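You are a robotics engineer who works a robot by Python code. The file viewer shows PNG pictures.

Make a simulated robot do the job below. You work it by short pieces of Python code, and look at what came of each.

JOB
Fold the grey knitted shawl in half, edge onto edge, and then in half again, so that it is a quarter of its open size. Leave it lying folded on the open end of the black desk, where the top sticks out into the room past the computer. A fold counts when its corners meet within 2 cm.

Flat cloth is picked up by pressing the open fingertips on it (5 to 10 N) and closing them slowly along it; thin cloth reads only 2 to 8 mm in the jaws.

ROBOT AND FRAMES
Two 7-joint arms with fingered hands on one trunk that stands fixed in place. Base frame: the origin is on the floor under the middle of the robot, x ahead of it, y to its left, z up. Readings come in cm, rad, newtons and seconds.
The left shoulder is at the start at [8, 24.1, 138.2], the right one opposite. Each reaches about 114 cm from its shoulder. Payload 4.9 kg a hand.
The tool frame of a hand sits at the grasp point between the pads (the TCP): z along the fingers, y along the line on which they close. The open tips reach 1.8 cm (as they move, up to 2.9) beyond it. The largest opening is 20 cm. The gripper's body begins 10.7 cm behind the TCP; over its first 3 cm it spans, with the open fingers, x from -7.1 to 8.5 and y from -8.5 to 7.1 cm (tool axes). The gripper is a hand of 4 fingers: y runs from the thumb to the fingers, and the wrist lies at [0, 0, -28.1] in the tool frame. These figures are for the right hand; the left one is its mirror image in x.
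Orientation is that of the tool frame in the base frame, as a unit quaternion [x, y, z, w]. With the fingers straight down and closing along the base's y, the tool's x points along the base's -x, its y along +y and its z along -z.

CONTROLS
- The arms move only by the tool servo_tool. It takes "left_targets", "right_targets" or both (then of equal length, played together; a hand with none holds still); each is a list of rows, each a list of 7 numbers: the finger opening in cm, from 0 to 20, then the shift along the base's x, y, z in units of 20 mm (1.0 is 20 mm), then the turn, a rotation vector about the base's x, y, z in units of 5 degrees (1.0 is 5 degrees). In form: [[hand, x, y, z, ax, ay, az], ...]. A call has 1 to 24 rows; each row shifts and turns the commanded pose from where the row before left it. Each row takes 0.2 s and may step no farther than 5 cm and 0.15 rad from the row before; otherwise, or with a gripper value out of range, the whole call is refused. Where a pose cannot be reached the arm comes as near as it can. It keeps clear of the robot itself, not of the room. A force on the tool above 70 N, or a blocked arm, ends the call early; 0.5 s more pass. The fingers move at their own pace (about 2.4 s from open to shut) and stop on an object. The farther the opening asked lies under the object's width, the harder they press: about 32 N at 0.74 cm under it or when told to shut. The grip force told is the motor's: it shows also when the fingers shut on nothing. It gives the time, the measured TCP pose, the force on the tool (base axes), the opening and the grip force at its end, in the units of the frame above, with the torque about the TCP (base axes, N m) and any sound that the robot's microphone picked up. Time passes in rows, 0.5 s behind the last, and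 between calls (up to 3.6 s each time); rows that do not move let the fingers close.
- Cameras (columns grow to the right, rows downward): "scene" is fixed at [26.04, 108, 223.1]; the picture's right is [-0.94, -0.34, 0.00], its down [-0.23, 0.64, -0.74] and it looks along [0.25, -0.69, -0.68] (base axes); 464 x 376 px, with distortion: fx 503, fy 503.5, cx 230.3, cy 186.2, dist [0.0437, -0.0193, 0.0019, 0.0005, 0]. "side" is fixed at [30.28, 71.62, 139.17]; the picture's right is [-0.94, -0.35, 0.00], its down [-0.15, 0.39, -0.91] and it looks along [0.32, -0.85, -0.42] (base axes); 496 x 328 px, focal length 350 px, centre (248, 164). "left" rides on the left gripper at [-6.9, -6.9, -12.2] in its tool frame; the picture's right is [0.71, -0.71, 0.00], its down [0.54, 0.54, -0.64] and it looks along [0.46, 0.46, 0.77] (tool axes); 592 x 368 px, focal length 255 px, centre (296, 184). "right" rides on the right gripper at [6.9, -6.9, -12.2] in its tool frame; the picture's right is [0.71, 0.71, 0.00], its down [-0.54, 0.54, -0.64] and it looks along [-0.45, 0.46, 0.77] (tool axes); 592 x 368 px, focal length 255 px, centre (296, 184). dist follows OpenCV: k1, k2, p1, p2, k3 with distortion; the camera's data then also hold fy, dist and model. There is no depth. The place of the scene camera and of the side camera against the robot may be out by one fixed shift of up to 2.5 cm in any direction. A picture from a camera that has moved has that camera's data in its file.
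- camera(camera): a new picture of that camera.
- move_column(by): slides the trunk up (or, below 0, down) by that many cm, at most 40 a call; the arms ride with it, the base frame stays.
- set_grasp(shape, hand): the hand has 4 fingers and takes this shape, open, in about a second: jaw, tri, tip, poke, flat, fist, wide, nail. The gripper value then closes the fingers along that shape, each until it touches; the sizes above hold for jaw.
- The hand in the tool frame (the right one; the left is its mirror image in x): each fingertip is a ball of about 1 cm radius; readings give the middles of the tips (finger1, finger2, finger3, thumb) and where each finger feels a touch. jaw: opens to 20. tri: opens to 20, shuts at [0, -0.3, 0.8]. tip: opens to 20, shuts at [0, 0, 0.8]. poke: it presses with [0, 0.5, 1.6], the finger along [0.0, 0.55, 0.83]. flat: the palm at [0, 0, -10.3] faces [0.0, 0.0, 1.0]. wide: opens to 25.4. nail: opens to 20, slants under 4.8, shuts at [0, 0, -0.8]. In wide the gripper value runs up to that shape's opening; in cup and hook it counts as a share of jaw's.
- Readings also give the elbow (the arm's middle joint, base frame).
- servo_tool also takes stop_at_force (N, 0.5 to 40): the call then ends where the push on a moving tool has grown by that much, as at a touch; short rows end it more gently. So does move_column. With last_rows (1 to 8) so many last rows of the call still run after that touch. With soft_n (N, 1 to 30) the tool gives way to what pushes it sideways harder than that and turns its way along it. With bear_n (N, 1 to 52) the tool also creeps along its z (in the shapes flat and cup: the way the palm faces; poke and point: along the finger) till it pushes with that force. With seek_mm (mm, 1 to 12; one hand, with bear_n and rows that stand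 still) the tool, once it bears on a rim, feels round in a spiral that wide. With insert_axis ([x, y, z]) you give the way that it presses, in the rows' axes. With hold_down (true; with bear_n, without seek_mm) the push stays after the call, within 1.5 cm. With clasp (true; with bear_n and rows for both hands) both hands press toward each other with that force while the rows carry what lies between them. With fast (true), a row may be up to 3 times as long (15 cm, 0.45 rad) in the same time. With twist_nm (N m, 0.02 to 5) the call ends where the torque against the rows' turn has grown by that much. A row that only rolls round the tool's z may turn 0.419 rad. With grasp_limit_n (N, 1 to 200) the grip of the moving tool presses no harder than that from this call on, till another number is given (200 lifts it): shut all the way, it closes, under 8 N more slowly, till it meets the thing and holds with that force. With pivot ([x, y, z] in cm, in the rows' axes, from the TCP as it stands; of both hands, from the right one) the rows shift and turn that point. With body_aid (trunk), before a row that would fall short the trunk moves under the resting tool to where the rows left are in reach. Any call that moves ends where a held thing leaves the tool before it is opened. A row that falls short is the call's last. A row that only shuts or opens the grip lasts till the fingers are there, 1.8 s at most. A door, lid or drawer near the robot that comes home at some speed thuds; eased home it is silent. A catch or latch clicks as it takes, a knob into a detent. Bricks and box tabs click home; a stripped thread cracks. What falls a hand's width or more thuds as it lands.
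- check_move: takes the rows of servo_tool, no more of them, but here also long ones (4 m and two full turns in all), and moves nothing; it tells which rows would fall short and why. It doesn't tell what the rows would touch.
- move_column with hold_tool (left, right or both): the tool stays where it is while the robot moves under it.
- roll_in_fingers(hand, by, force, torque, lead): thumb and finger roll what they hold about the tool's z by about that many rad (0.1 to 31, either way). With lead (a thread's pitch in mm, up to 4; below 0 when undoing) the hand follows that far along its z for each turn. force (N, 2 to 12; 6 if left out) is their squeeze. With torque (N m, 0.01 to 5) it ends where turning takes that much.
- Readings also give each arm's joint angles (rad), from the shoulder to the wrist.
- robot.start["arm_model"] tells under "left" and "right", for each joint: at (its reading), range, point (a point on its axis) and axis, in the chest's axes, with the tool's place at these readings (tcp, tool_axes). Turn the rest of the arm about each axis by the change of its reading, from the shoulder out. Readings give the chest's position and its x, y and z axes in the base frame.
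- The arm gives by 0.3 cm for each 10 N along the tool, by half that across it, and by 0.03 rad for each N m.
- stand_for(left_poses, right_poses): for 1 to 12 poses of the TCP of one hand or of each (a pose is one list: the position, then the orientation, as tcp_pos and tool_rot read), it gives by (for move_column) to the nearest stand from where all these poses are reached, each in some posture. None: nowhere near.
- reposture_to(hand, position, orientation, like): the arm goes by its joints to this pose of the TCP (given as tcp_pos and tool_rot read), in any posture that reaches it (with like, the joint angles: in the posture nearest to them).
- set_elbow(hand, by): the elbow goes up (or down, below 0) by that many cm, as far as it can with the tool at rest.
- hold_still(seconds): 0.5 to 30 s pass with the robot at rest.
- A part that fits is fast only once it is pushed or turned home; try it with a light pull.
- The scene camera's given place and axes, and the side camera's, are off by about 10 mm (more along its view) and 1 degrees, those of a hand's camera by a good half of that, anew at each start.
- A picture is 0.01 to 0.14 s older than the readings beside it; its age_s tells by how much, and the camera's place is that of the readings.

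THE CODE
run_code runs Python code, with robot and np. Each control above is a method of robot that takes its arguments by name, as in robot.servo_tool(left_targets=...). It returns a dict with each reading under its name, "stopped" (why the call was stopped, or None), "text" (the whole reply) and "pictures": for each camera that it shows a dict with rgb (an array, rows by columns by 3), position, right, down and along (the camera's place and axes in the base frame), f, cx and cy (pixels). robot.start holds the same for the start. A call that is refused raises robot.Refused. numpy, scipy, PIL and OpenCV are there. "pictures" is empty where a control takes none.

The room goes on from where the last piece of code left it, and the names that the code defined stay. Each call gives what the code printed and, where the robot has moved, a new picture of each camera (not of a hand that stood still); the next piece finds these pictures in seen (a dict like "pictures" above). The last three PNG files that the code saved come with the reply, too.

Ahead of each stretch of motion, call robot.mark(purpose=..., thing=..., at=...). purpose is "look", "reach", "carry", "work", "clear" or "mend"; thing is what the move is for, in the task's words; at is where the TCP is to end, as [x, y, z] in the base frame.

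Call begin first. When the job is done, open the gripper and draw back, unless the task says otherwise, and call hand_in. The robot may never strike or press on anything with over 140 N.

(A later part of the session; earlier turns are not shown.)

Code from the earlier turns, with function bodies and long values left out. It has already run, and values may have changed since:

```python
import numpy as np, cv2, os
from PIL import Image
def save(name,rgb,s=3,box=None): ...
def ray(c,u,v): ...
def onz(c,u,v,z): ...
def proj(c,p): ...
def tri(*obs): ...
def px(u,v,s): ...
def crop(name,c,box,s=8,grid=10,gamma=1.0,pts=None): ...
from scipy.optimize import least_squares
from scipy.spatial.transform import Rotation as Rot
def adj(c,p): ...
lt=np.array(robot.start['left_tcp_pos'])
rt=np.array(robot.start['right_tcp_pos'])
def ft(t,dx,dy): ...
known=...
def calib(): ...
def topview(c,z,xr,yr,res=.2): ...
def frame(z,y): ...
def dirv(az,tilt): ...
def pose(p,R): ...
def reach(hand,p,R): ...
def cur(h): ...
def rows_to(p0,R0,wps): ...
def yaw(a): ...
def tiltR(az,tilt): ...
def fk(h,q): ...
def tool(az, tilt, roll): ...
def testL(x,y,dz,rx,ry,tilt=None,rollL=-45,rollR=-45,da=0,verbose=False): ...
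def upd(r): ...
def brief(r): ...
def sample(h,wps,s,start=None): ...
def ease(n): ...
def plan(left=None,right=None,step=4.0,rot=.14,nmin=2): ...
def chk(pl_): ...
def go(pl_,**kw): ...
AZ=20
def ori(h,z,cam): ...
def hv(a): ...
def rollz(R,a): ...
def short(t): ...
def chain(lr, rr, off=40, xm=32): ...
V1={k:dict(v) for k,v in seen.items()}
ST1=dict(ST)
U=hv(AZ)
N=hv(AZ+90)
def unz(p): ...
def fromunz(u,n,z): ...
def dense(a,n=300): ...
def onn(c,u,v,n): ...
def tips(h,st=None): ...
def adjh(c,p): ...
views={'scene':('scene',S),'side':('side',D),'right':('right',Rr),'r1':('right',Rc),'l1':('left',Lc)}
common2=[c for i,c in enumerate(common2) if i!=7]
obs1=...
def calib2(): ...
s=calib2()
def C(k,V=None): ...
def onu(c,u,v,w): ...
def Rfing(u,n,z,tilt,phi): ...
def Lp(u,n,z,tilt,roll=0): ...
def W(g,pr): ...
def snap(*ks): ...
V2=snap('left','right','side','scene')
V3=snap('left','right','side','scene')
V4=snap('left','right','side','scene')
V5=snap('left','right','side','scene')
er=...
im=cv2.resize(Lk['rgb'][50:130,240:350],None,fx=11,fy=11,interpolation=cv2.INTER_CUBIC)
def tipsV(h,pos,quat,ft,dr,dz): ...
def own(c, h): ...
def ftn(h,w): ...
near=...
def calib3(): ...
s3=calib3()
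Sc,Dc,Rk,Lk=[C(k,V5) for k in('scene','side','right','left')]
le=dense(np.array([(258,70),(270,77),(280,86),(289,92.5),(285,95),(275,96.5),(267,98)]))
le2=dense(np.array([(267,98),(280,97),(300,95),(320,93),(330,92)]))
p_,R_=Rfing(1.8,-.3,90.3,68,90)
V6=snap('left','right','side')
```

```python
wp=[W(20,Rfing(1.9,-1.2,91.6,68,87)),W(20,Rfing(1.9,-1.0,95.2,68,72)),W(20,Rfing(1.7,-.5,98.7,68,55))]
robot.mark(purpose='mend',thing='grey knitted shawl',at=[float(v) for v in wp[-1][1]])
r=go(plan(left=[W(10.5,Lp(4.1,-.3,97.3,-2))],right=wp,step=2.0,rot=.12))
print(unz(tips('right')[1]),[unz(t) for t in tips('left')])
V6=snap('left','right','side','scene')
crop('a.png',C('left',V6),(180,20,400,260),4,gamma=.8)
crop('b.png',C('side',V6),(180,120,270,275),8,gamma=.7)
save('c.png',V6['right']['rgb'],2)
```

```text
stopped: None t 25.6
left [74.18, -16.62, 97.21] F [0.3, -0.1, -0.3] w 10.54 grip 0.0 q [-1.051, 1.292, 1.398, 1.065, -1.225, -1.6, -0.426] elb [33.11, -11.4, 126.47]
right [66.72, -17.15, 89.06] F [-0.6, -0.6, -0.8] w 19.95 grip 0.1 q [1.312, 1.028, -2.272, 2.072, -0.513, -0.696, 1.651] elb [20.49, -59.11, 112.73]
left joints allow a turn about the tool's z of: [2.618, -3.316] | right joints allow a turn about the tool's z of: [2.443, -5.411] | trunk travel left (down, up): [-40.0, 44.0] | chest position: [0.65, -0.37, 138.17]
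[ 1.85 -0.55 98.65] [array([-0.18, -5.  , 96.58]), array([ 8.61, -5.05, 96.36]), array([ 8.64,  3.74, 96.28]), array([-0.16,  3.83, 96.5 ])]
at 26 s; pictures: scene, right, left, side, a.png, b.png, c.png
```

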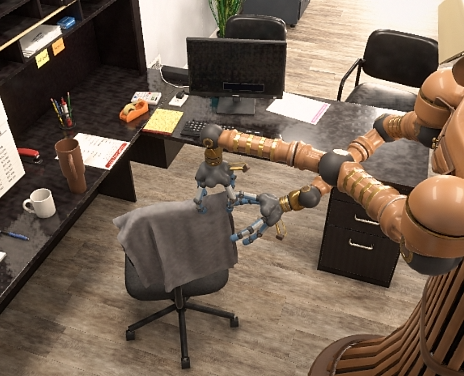

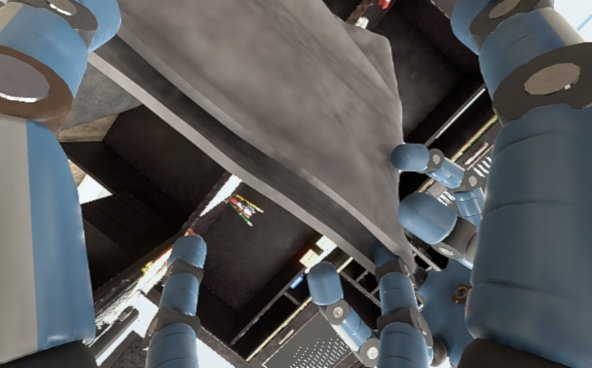

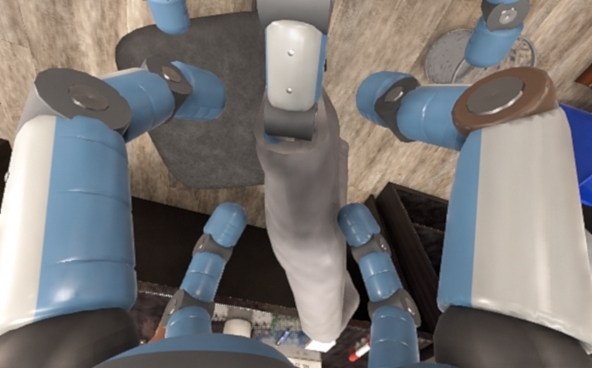

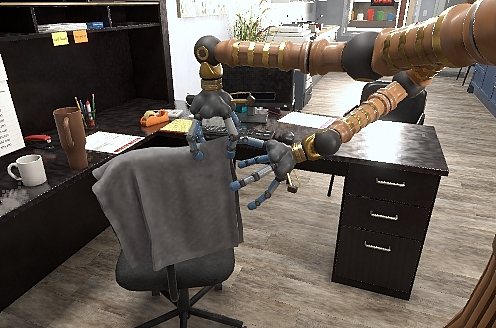

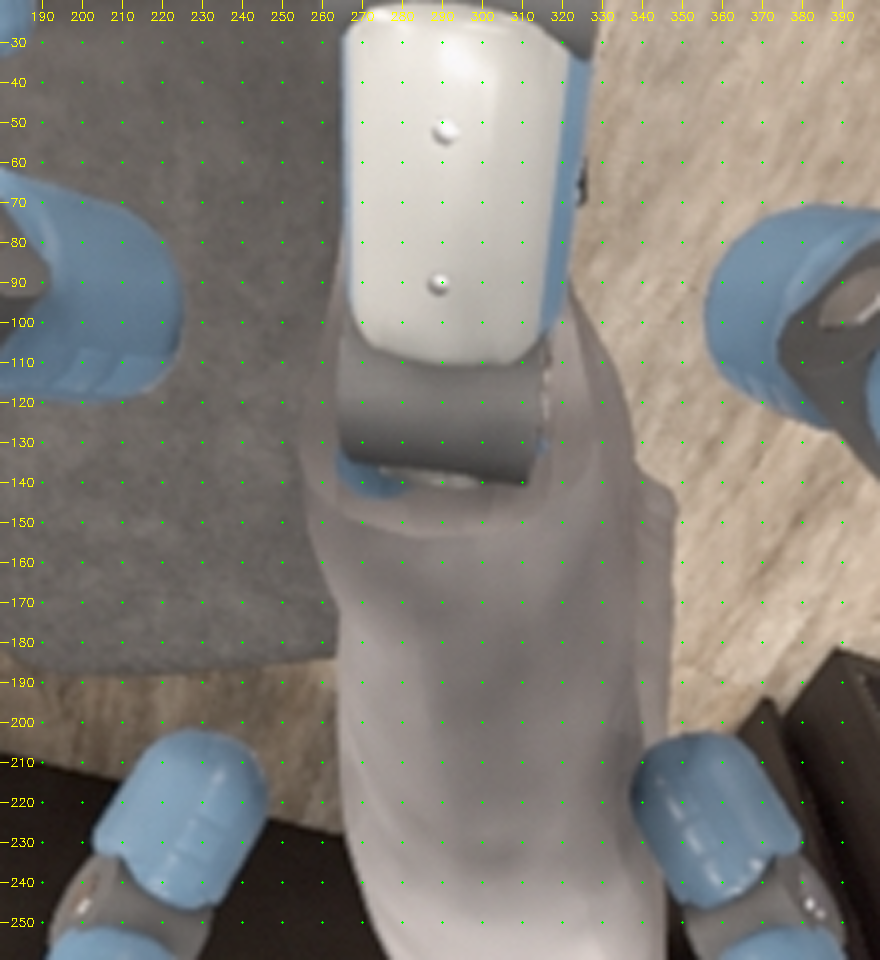

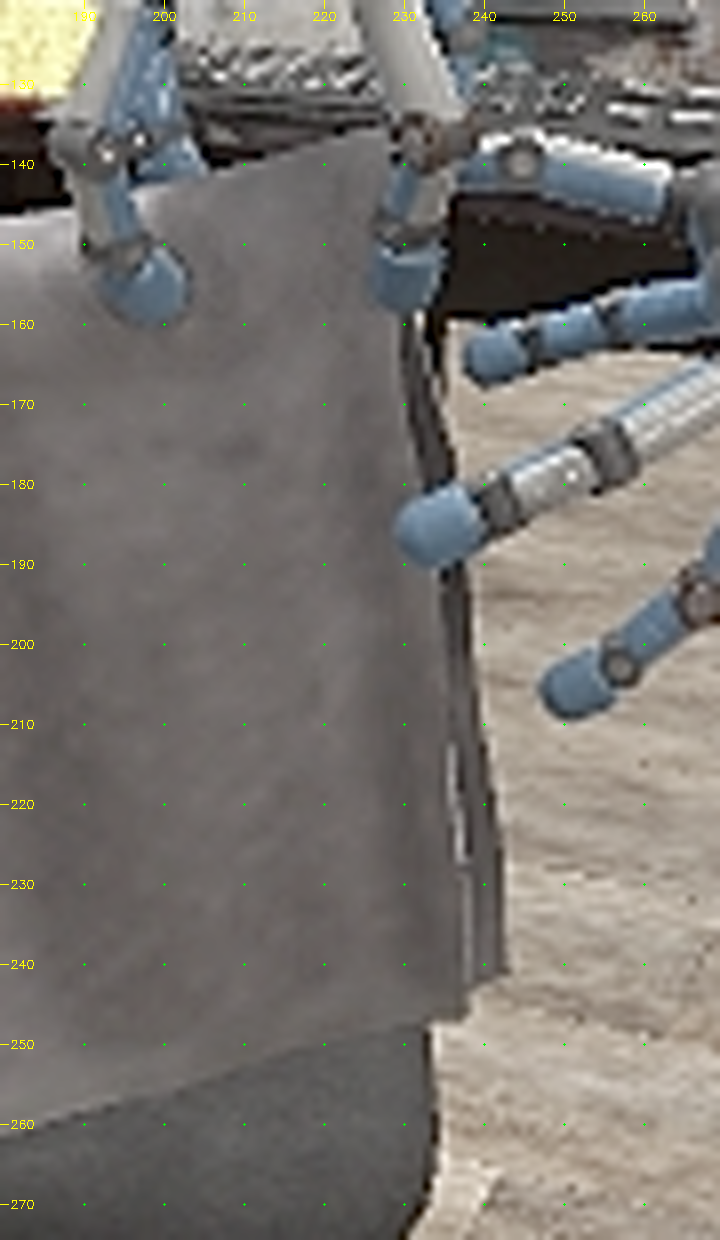

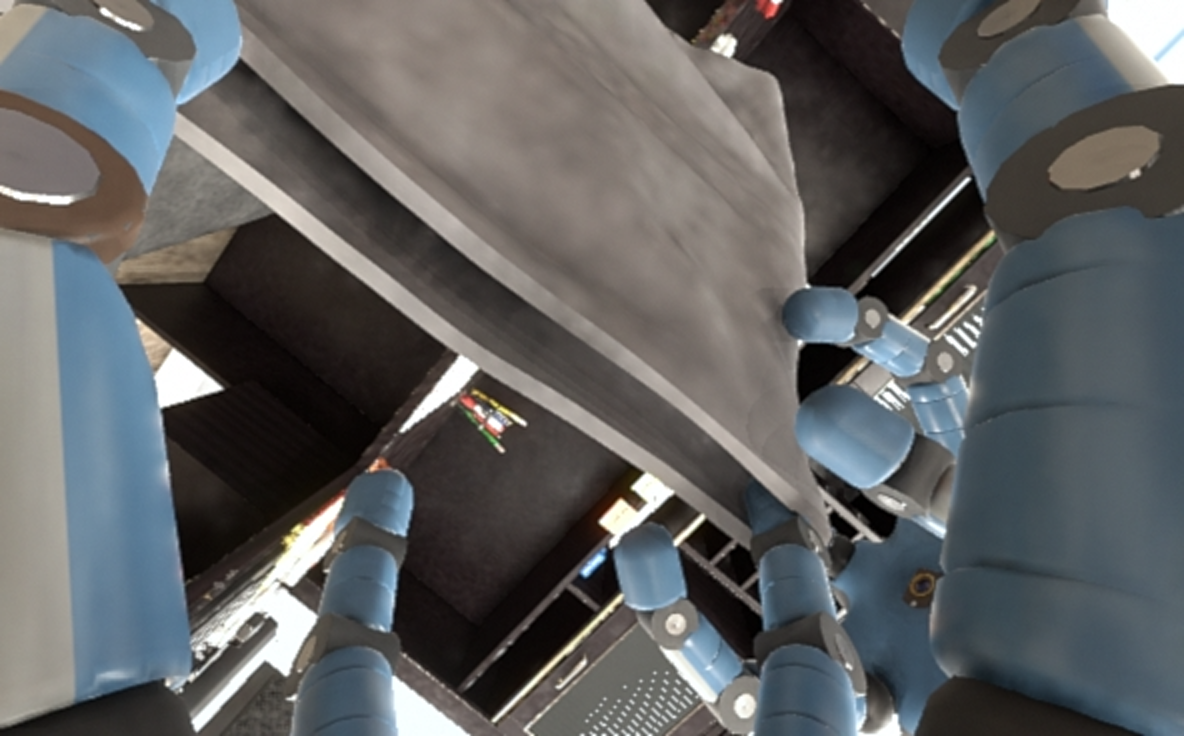

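```python
crop('a.png',C('scene',V6),(215,240,255,285),16,gamma=.8,grid=5)
crop('b.png',C('side',V6),(220,220,260,260),16,gamma=.8,grid=5)
Sc,Dc,Rk,Lk=[C(k,V6) for k in('scene','side','right','left')]
for n in(-4,-3,-2,-1):
    q=onn(Dc,243,241,n);print(n,q,proj(Rk,fromunz(*q)),proj(Sc,fromunz(*q)))
for n in(0,1,2,3):
    q=onn(Dc,238,246.3,n);print(n,q,proj(Rk,fromunz(*q)),proj(Sc,fromunz(*q)))
```

```text
-4 [-4.09 -4.   59.29] [-165.6   -95.87] [237.08 260.04]
-3 [-4.11 -3.   60.05] [-160.79 -107.76] [237.23 260.7 ]
-2 [-4.13 -2.   60.81] [-155.64 -120.51] [237.37 261.36]
-1 [-4.15 -1.   61.58] [-150.09 -134.22] [237.52 262.04]
0 [-2.44  0.   60.07] [-123.76 -157.88] [233.35 266.41]
1 [-2.48  1.   60.86] [-117.39 -172.52] [233.52 267.09]
2 [-2.51  2.   61.64] [-110.51 -188.31] [233.69 267.77]
3 [-2.55  3.   62.43] [-103.08 -205.38] [233.86 268.46]
at 26 s; pictures: a.png, b.png
```

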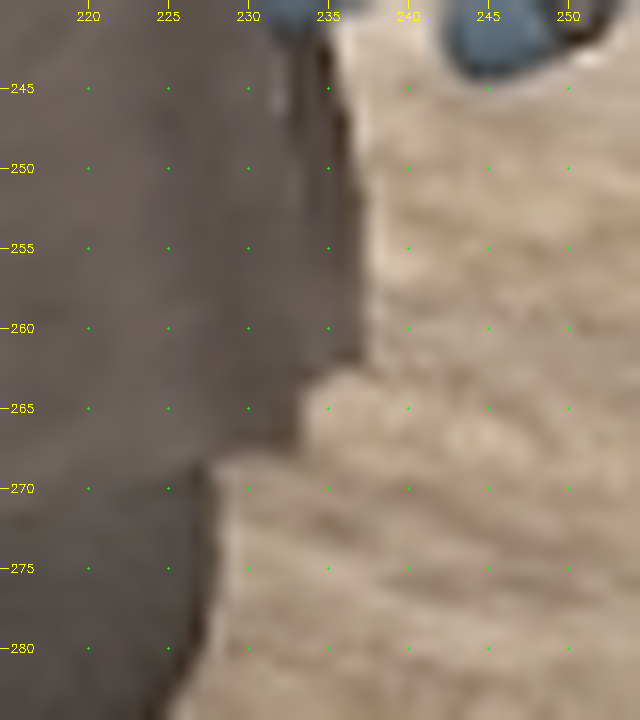

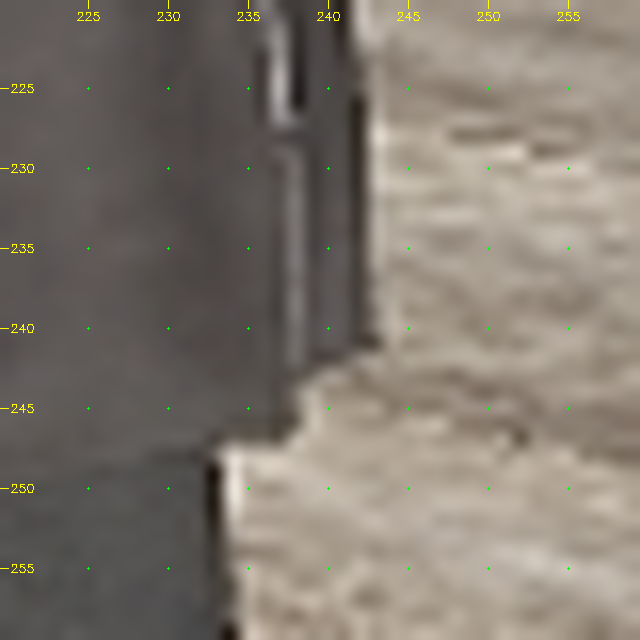

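```python
gs=[8,6,4,2,0,0,0,0]
dz=[0,0,-.2,-.2,-.2,0,0,0]
rz=[.2,.2,.1,0,0,0,0,0]
Lr=[[g,0,0,a/2,0,0,0] for g,a in zip(gs,dz)]
Rw=[[20,0,0,b/2,0,0,0] for b in rz]
robot.mark(purpose='mend',thing='grey knitted shawl',at=[float(v) for v in fromunz(4.2,-.5,96.6)])
r=go({'left_targets':Lr,'right_targets':Rw},grasp_limit_n=18)
print(r['left_fingertips'])
V7=snap('left','right','side')
crop('a.png',C('left',V7),(180,40,400,280),4,gamma=.8)
crop('c.png',C('side',V7),(170,100,290,270),6,gamma=.7)
crop('b.png',C('right',V7),(290,120,490,330),5,gamma=.8)
```

```text
stopped: None t 27.9
left [73.99, -16.4, 96.67] F [-0.1, 0.2, 0.4] w 1.9 grip 0.1 q [-1.051, 1.285, 1.4, 1.065, -1.22, -1.595, -0.426] elb [32.91, -11.1, 126.28]
right [66.77, -17.15, 89.56] F [-0.3, -0.1, -0.2] w 19.94 grip 0.0 q [1.311, 1.035, -2.267, 2.079, -0.501, -0.698, 1.648] elb [20.73, -58.95, 113.07]
left_mean force: [0.02, 0.0, 0.15] | right_mean force: [0.19, -0.14, -0.58] | left joints allow a turn about the tool's z of: [2.618, -3.316] | right joints allow a turn about the tool's z of: [2.443, -5.411] | trunk travel left (down, up): [-40.0, 44.0] | chest position: [0.64, -0.37, 138.17]
[[-2.53, 0.06, 0.82], [0.02, 2.11, 0.91], [2.04, 0.04, 0.86], [-0.01, -1.85, 0.75]]
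at 28 s; pictures: scene, right, left, side, a.png, c.png, b.png
```

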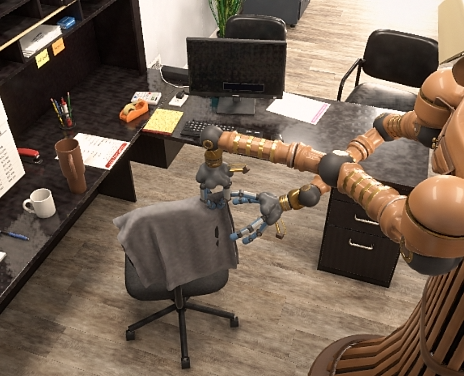

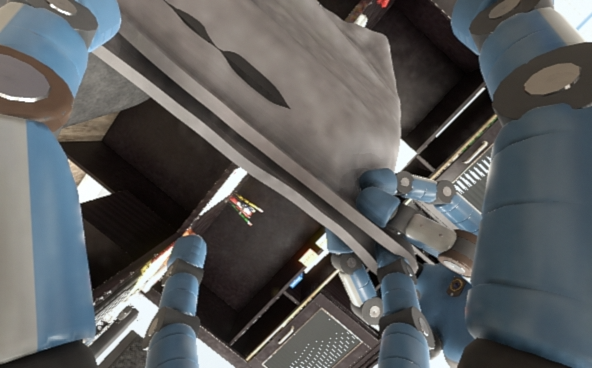

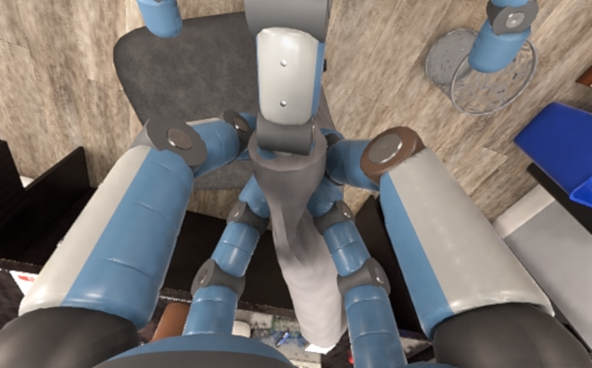

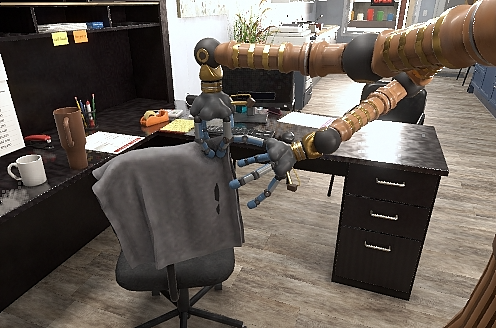

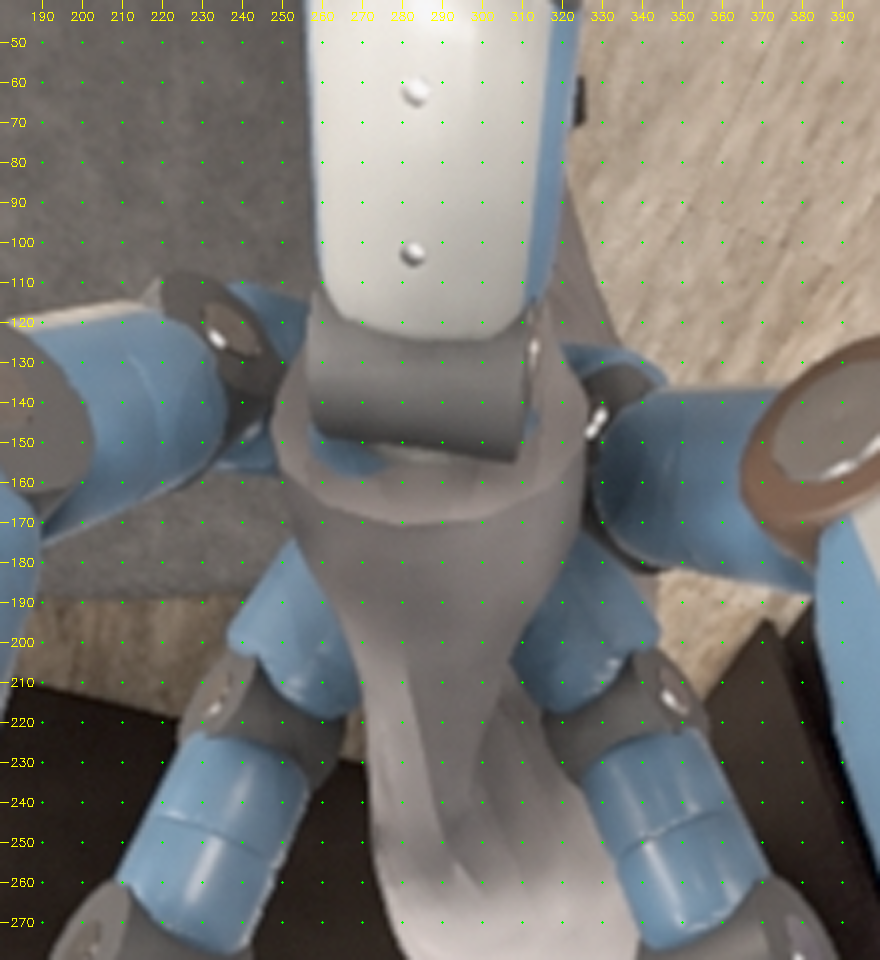

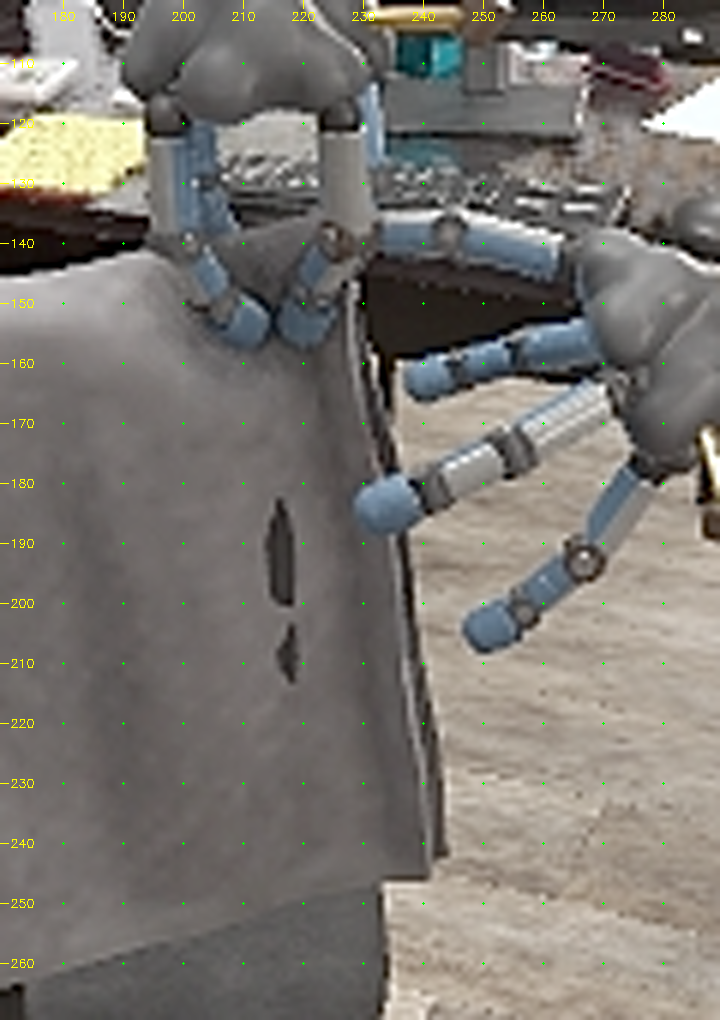

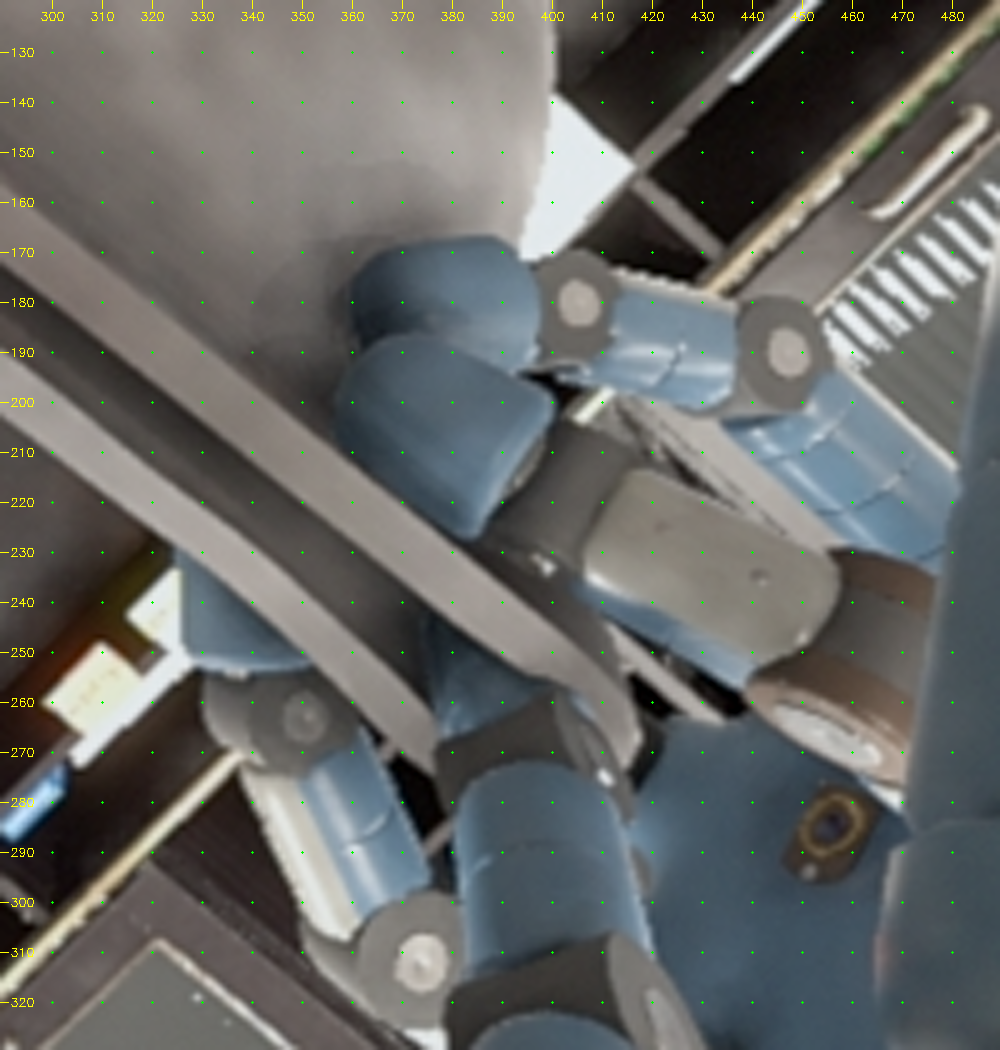

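```python
r=upd(robot.hold_still(seconds=1.0));brief(r);print(r['left_fingertips'])
V7=snap('left','right','side')
crop('a.png',C('left',V7),(180,40,400,280),4,gamma=.8)
crop('b.png',C('right',V7),(290,120,490,330),5,gamma=.8)
```

```text
stopped: None t 32.7
left [73.98, -16.36, 96.68] F [-1.0, 3.3, 0.8] w 0.0 grip 17.8 q [-1.051, 1.285, 1.401, 1.068, -1.218, -1.595, -0.429] elb [33.07, -11.25, 126.29]
right [66.8, -17.19, 89.54] F [1.4, -1.5, -1.3] w 19.99 grip 0.1 q [1.312, 1.033, -2.265, 2.079, -0.497, -0.698, 1.651] elb [20.73, -58.95, 113.07]
left_mean force: [-0.65, 2.71, 0.65] | right_mean force: [1.45, -2.12, -0.96] | trunk travel left (down, up): [-40.0, 44.0] | chest position: [0.64, -0.37, 138.17]
[[-1.69, 0.29, 0.82], [-0.3, 1.36, 0.99], [1.11, -0.31, 0.98], [-0.07, -0.92, 0.92]]
at 33 s; pictures: scene, left, side, a.png, b.png
```

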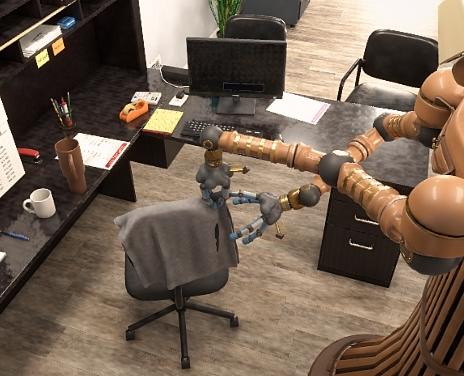

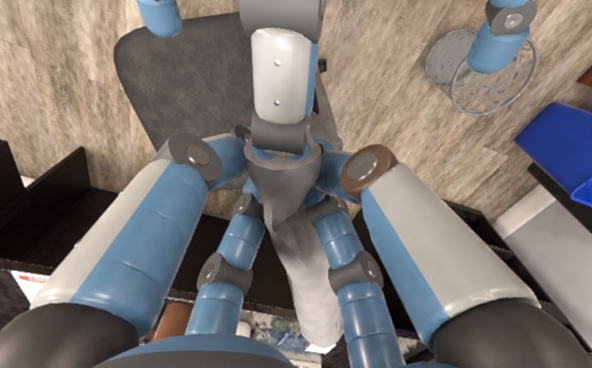

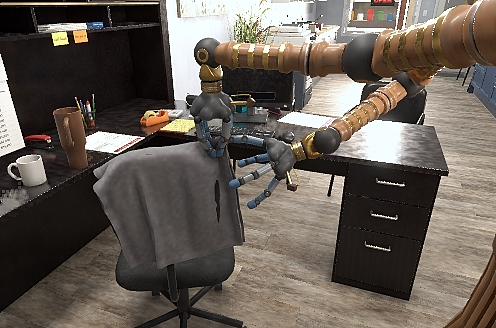

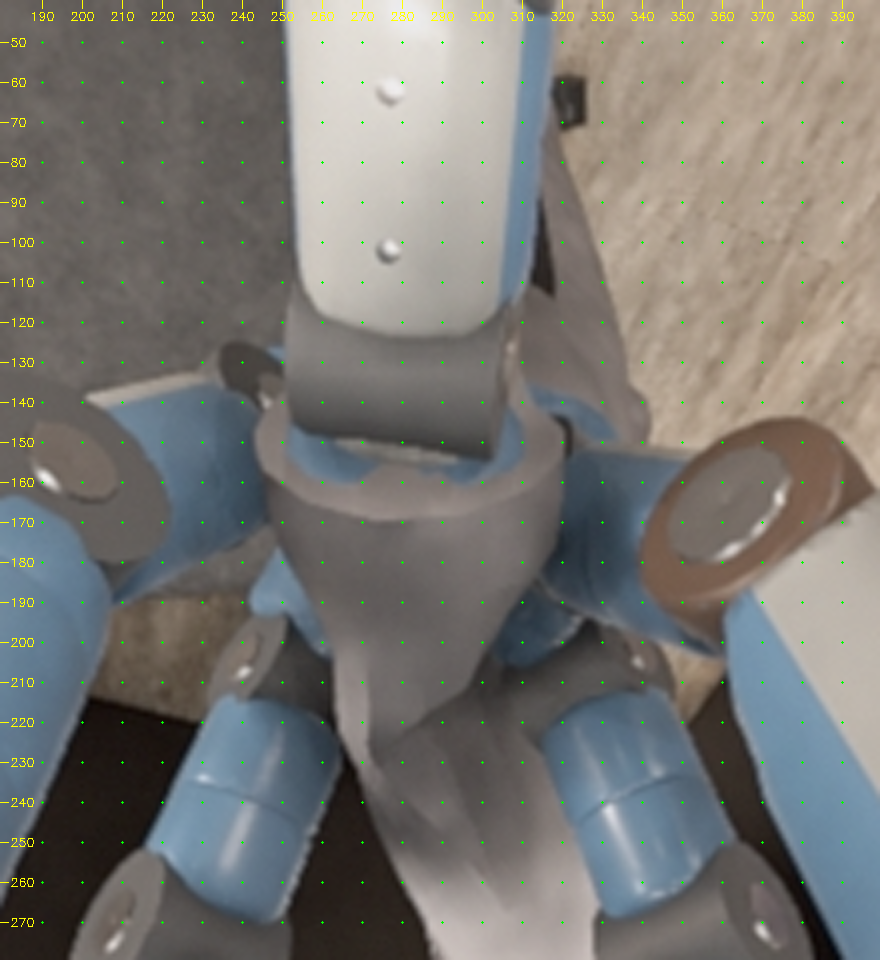

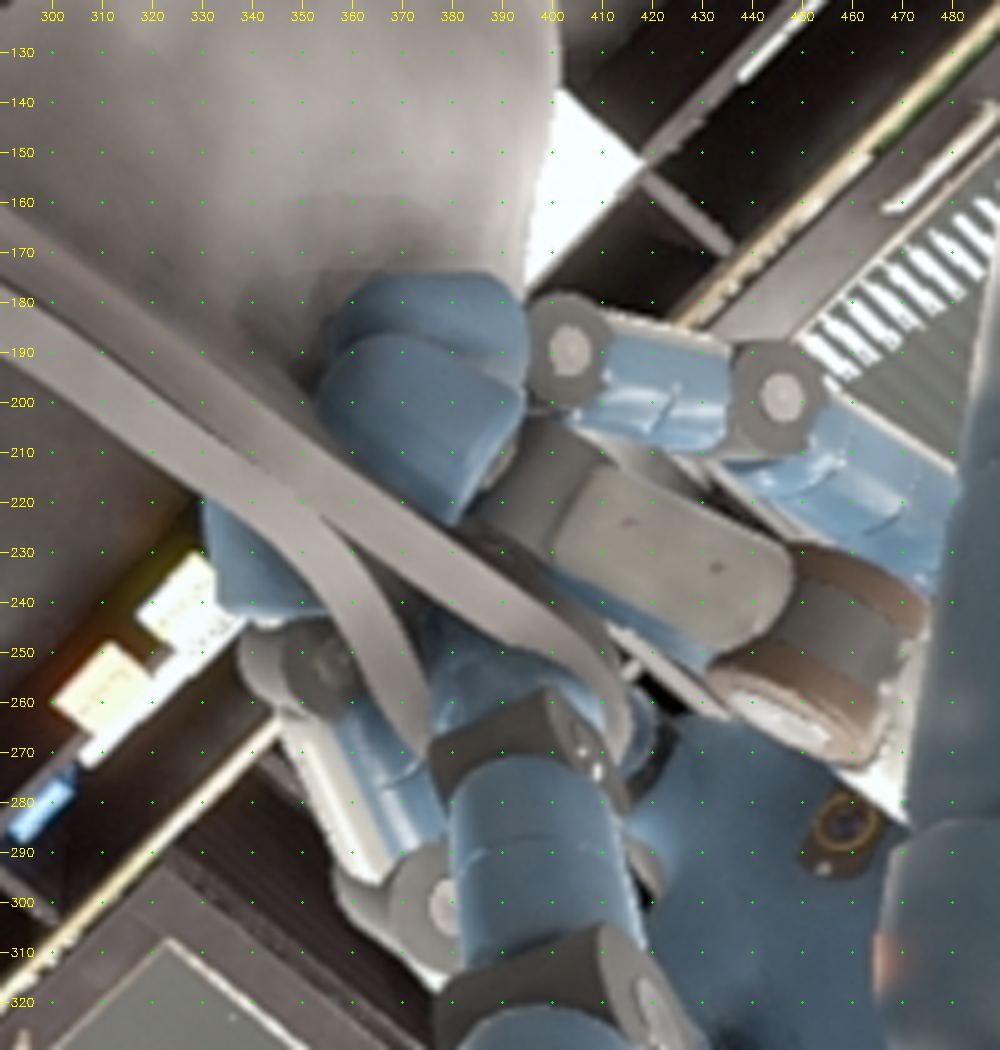

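```python
p0,R0=cur('right');p_=p0-7*U-.3*N
robot.mark(purpose='clear',thing='grey knitted shawl',at=[float(v) for v in p_])
r=go(plan(right=[(20,p_,R0)],step=1.5))
print(r['left_fingertips'])
V8=snap('left','right','side','scene')
crop('a.png',C('left',V8),(180,40,400,280),4,gamma=.8)
crop('c.png',C('side',V8),(170,100,290,270),6,gamma=.7)
save('b.png',V8['right']['rgb'],2)
```

```text
stopped: None t 34.7
left [73.99, -16.4, 96.65] F [0.3, 0.1, 0.3] w 0.0 grip 17.7 q [-1.049, 1.283, 1.401, 1.061, -1.22, -1.595, -0.426] elb [33.03, -11.1, 126.19]
right [60.26, -19.92, 89.37] F [-0.6, 0.0, -0.3] w 19.93 grip 0.0 q [1.491, 1.059, -2.407, 2.185, -0.613, -0.677, 1.658] elb [13.91, -61.31, 113.68]
right joints allow a turn about the tool's z of: [2.094, -5.236] | trunk travel left (down, up): [-40.0, 44.0] | chest position: [0.56, -0.4, 138.18]
[[-1.58, 0.28, 0.94], [-0.3, 1.36, 0.99], [1.11, -0.31, 0.98], [-0.07, -0.92, 0.92]]
at 35 s; pictures: scene, right, side, a.png, c.png, b.png
```

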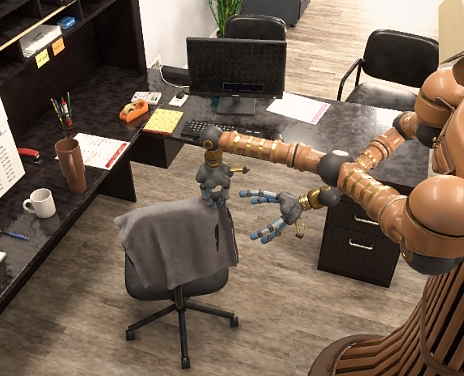

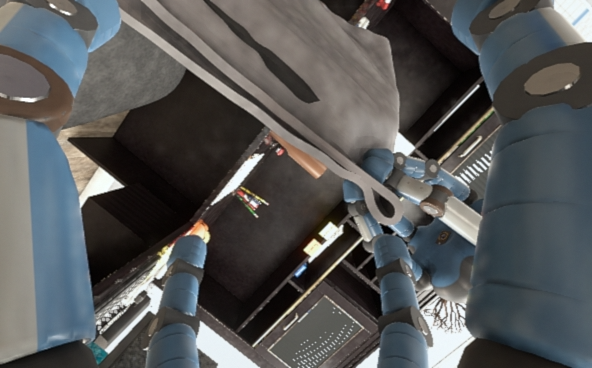

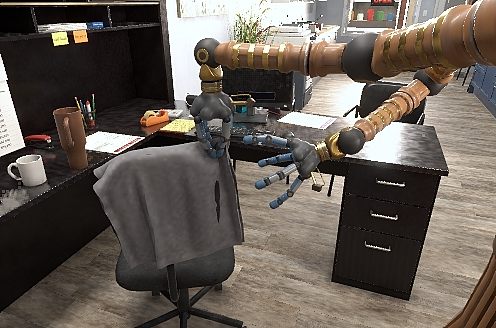

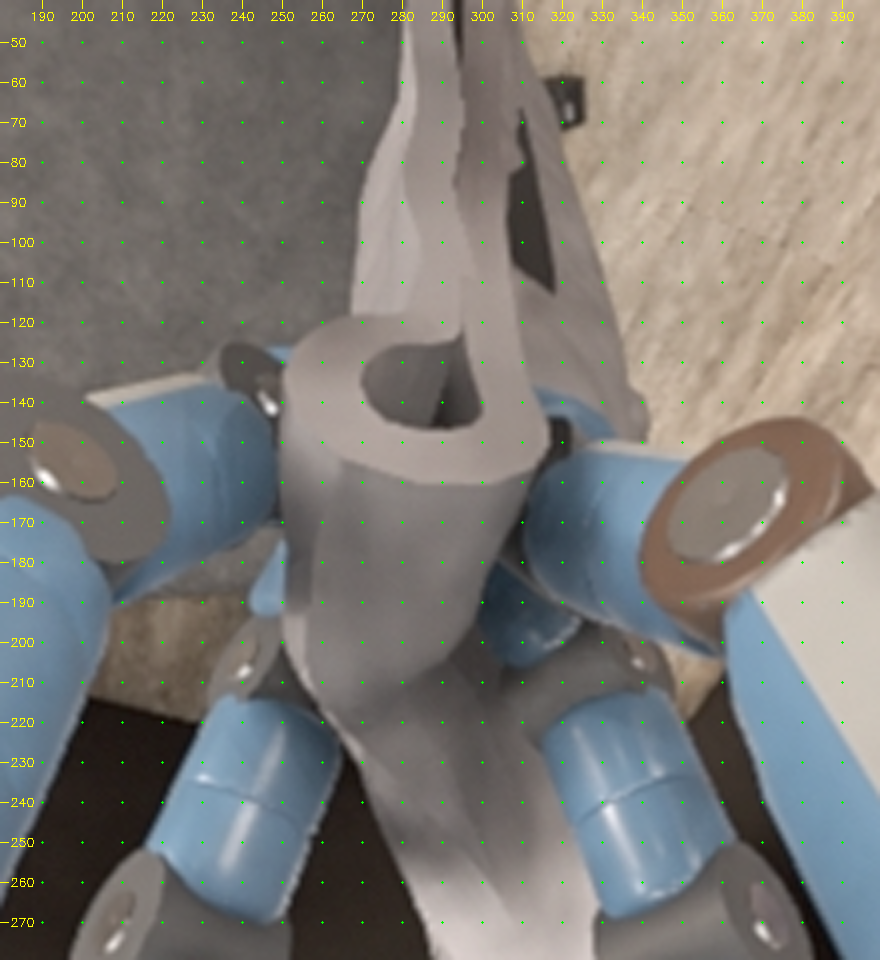

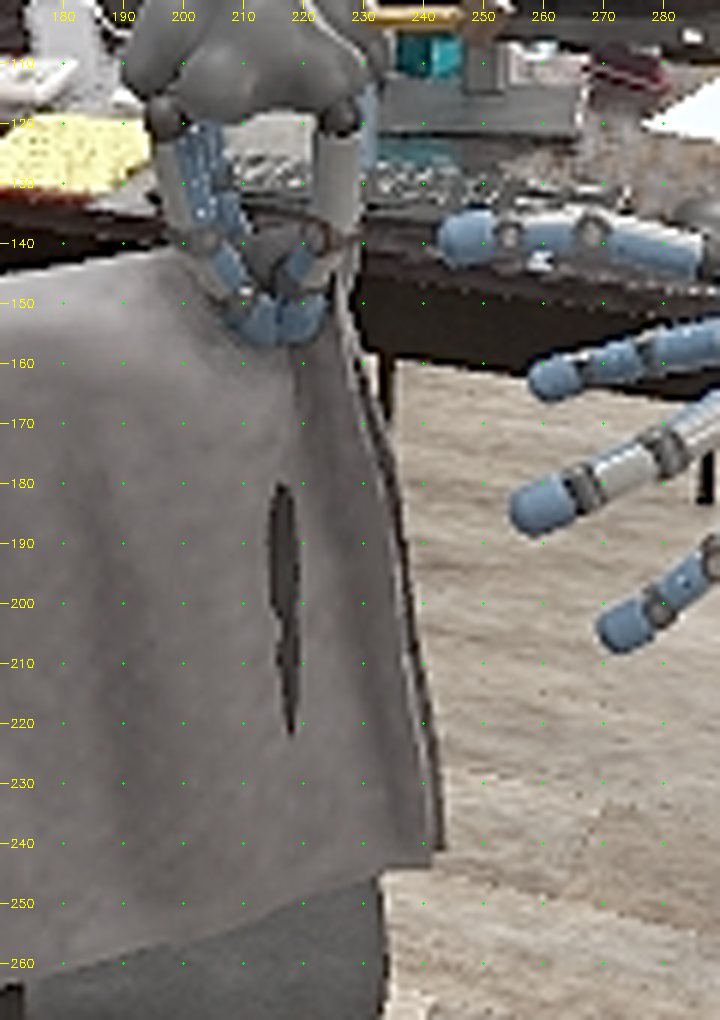

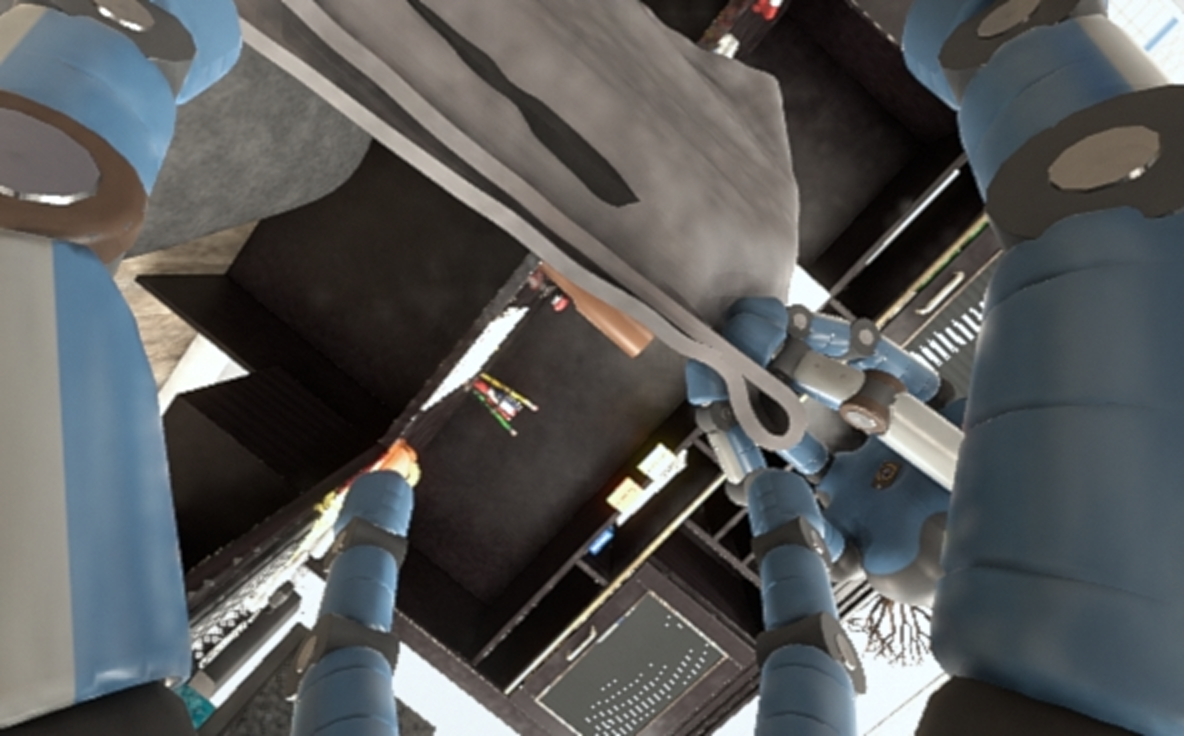

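```python
def Rp(u,n,z,tilt,phi=90,az=AZ):return fromunz(u,n,z),rollz(ori('right',dirv(az,tilt),-hv(az)),phi)
print(unz(cur('right')[0]))
wp=[W(14,Rp(-13.5,-.2,78,54,80)),W(10,Rp(-9.5,-.5,69.8,46,90))]
pp=plan(right=wp,step=3);print(short(chk(pp)[1]))
robot.mark(purpose='reach',thing='grey knitted shawl',at=[float(v) for v in wp[-1][1]])
r=go(pp)
V9=snap('left','right','side','scene')
crop('c.png',C('side',V9),(200,180,290,270),10,gamma=.7)
save('b.png',V9['right']['rgb'],2)
crop('a.png',C('scene',V9),(205,225,275,285),12,gamma=.8)
```

```text
[-9.98  1.06 89.37]
every row is in reach
stopped: None t 37.5
left [73.99, -16.4, 96.65] F [1.0, 0.4, -0.9] w 0.0 grip 18.5 q [-1.051, 1.283, 1.4, 1.065, -1.22, -1.595, -0.426] elb [32.97, -11.15, 126.02]
right [61.22, -21.14, 70.02] F [-0.2, 0.8, 0.6] w 9.73 grip 0.0 q [1.34, 0.92, -2.347, 1.824, -0.127, -0.621, 1.918] elb [18.46, -56.38, 108.97]
right joints allow a turn about the tool's z of: [1.92, -5.585] | trunk travel left (down, up): [-40.0, 44.0] | chest position: [0.61, -0.38, 138.2]
at 37 s; pictures: scene, right, side, c.png, b.png, a.png
```

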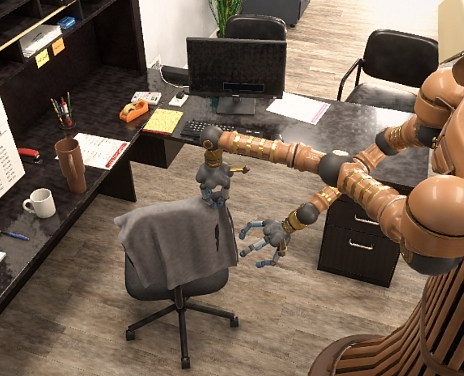

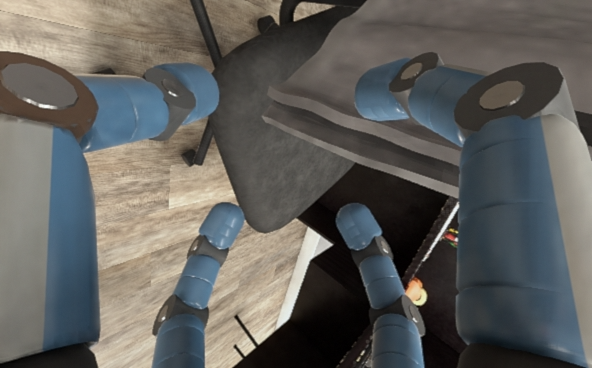

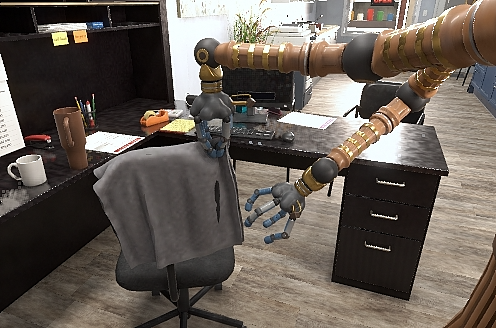

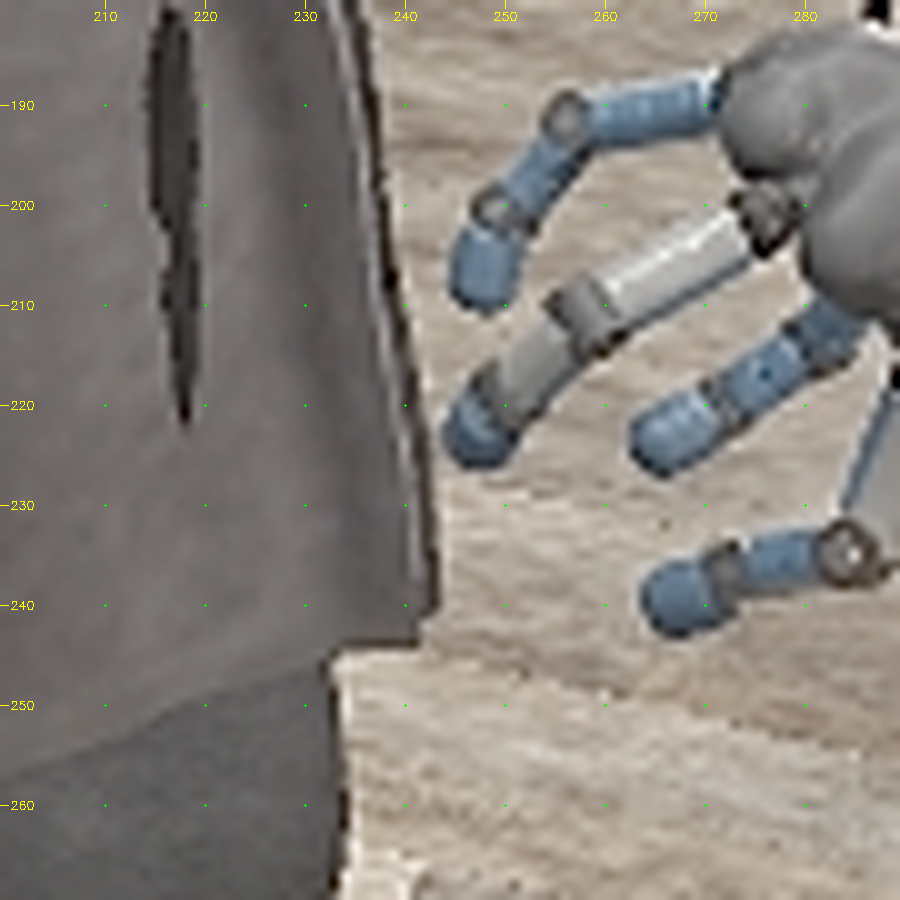

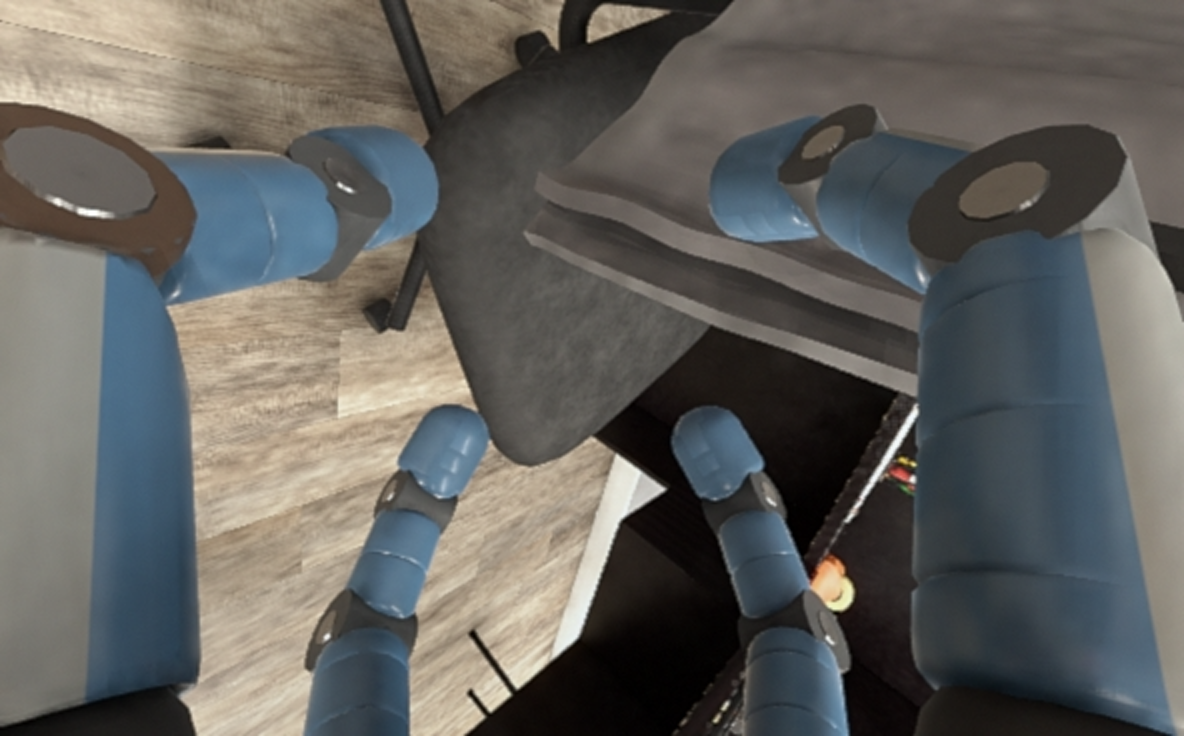

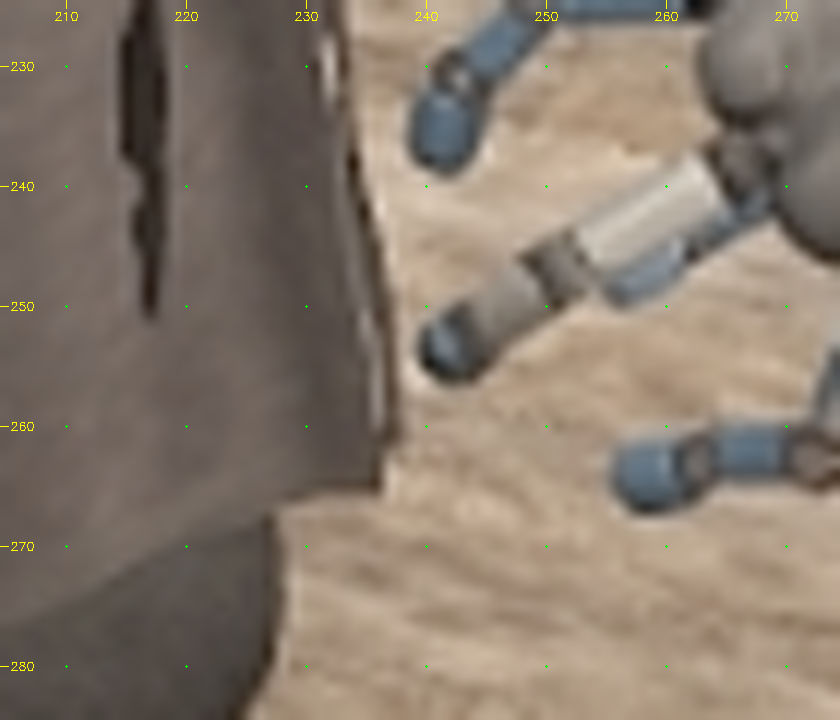

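```python
Sc,Dc,Rk=[C(k,V9) for k in('scene','side','right')]
for nm,o in [('back',[(Dc,241.3,244),(Sc,236.3,265.3),(Rk,268,89)]),('front',[(Dc,243.3,240.3),(Sc,237.5,261.5),(Rk,262,117)]),('back btm',[(Dc,233,245.3),(Rk,283,82)])]:
    p,e=tri(*o);print(nm,unz(p),e)
print(proj(Dc,tips('right')),proj(Sc,tips('right')))
print([onn(Dc,u,v,1.5) for u,v in[(241.3,244),(233,245.3),(220,250),(210,254),(239.5,225),(236,205),(233,185)]])
```

```text
back [-3.55  0.76 61.6 ] [0.02, 0.02, 0.03]
front [-4.22 -1.66 61.3 ] [0.1, 0.11, 0.03]
back btm [-0.81  0.4  60.6 ] [0.13, 0.13]
[[249.48 222.3 ]
 [248.88 208.98]
 [264.73 223.32]
 [266.06 238.11]] [[243.85 252.58]
 [242.49 237.44]
 [255.95 247.22]
 [257.49 263.1 ]]
[array([-3.62,  1.5 , 62.23]), array([-0.8 ,  1.5 , 61.66]), array([ 3.68,  1.5 , 59.62]), array([ 7.18,  1.5 , 57.87]), array([-3.05,  1.5 , 69.96]), array([-1.97,  1.5 , 77.65]), array([-1.11,  1.5 , 84.92])]
at 37 s; pictures: none, as the robot has not moved
```

```python
p_,R_=Rp(-2.35,-.45,64.1,46,90)
robot.mark(purpose='reach',thing='grey knitted shawl',at=[float(v) for v in p_])
pp=plan(right=[(8,p_,R_)],step=2)
pp['right_targets']+=[[0,0,0,0,0,0,0]]*2
r=go(pp,grasp_limit_n=18)
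print(r['right_fingertips'])
V10=snap('left','right','side','scene')
crop('c.png',C('side',V10),(200,180,290,270),10,gamma=.7)
crop('b.png',C('right',V10),(180,60,420,280),5,gamma=.8)
```

```text
stopped: None t 41.6
left [73.99, -16.4, 96.65] F [-0.3, -0.1, -0.2] w 0.0 grip 17.9 q [-1.051, 1.283, 1.4, 1.065, -1.22, -1.595, -0.426] elb [32.97, -11.15, 126.02]
right [67.95, -18.77, 64.08] F [0.5, 0.2, 0.7] w 1.35 grip 0.0 q [1.148, 0.803, -2.203, 1.529, -0.11, -0.511, 1.906] elb [23.86, -50.66, 105.55]
left_mean force: [0.53, 0.43, 0.2] | right_mean force: [0.06, 0.0, 0.0] | right joints allow a turn about the tool's z of: [2.443, -5.934] | trunk travel left (down, up): [-40.0, 44.0] | chest position: [0.6, -0.42, 138.17]
[[1.84, 0.04, 0.9], [-0.01, 1.82, 0.9], [-1.87, 0.0, 0.89], [-0.01, -1.73, 0.94]]
at 42 s; pictures: scene, right, side, c.png, b.png
```

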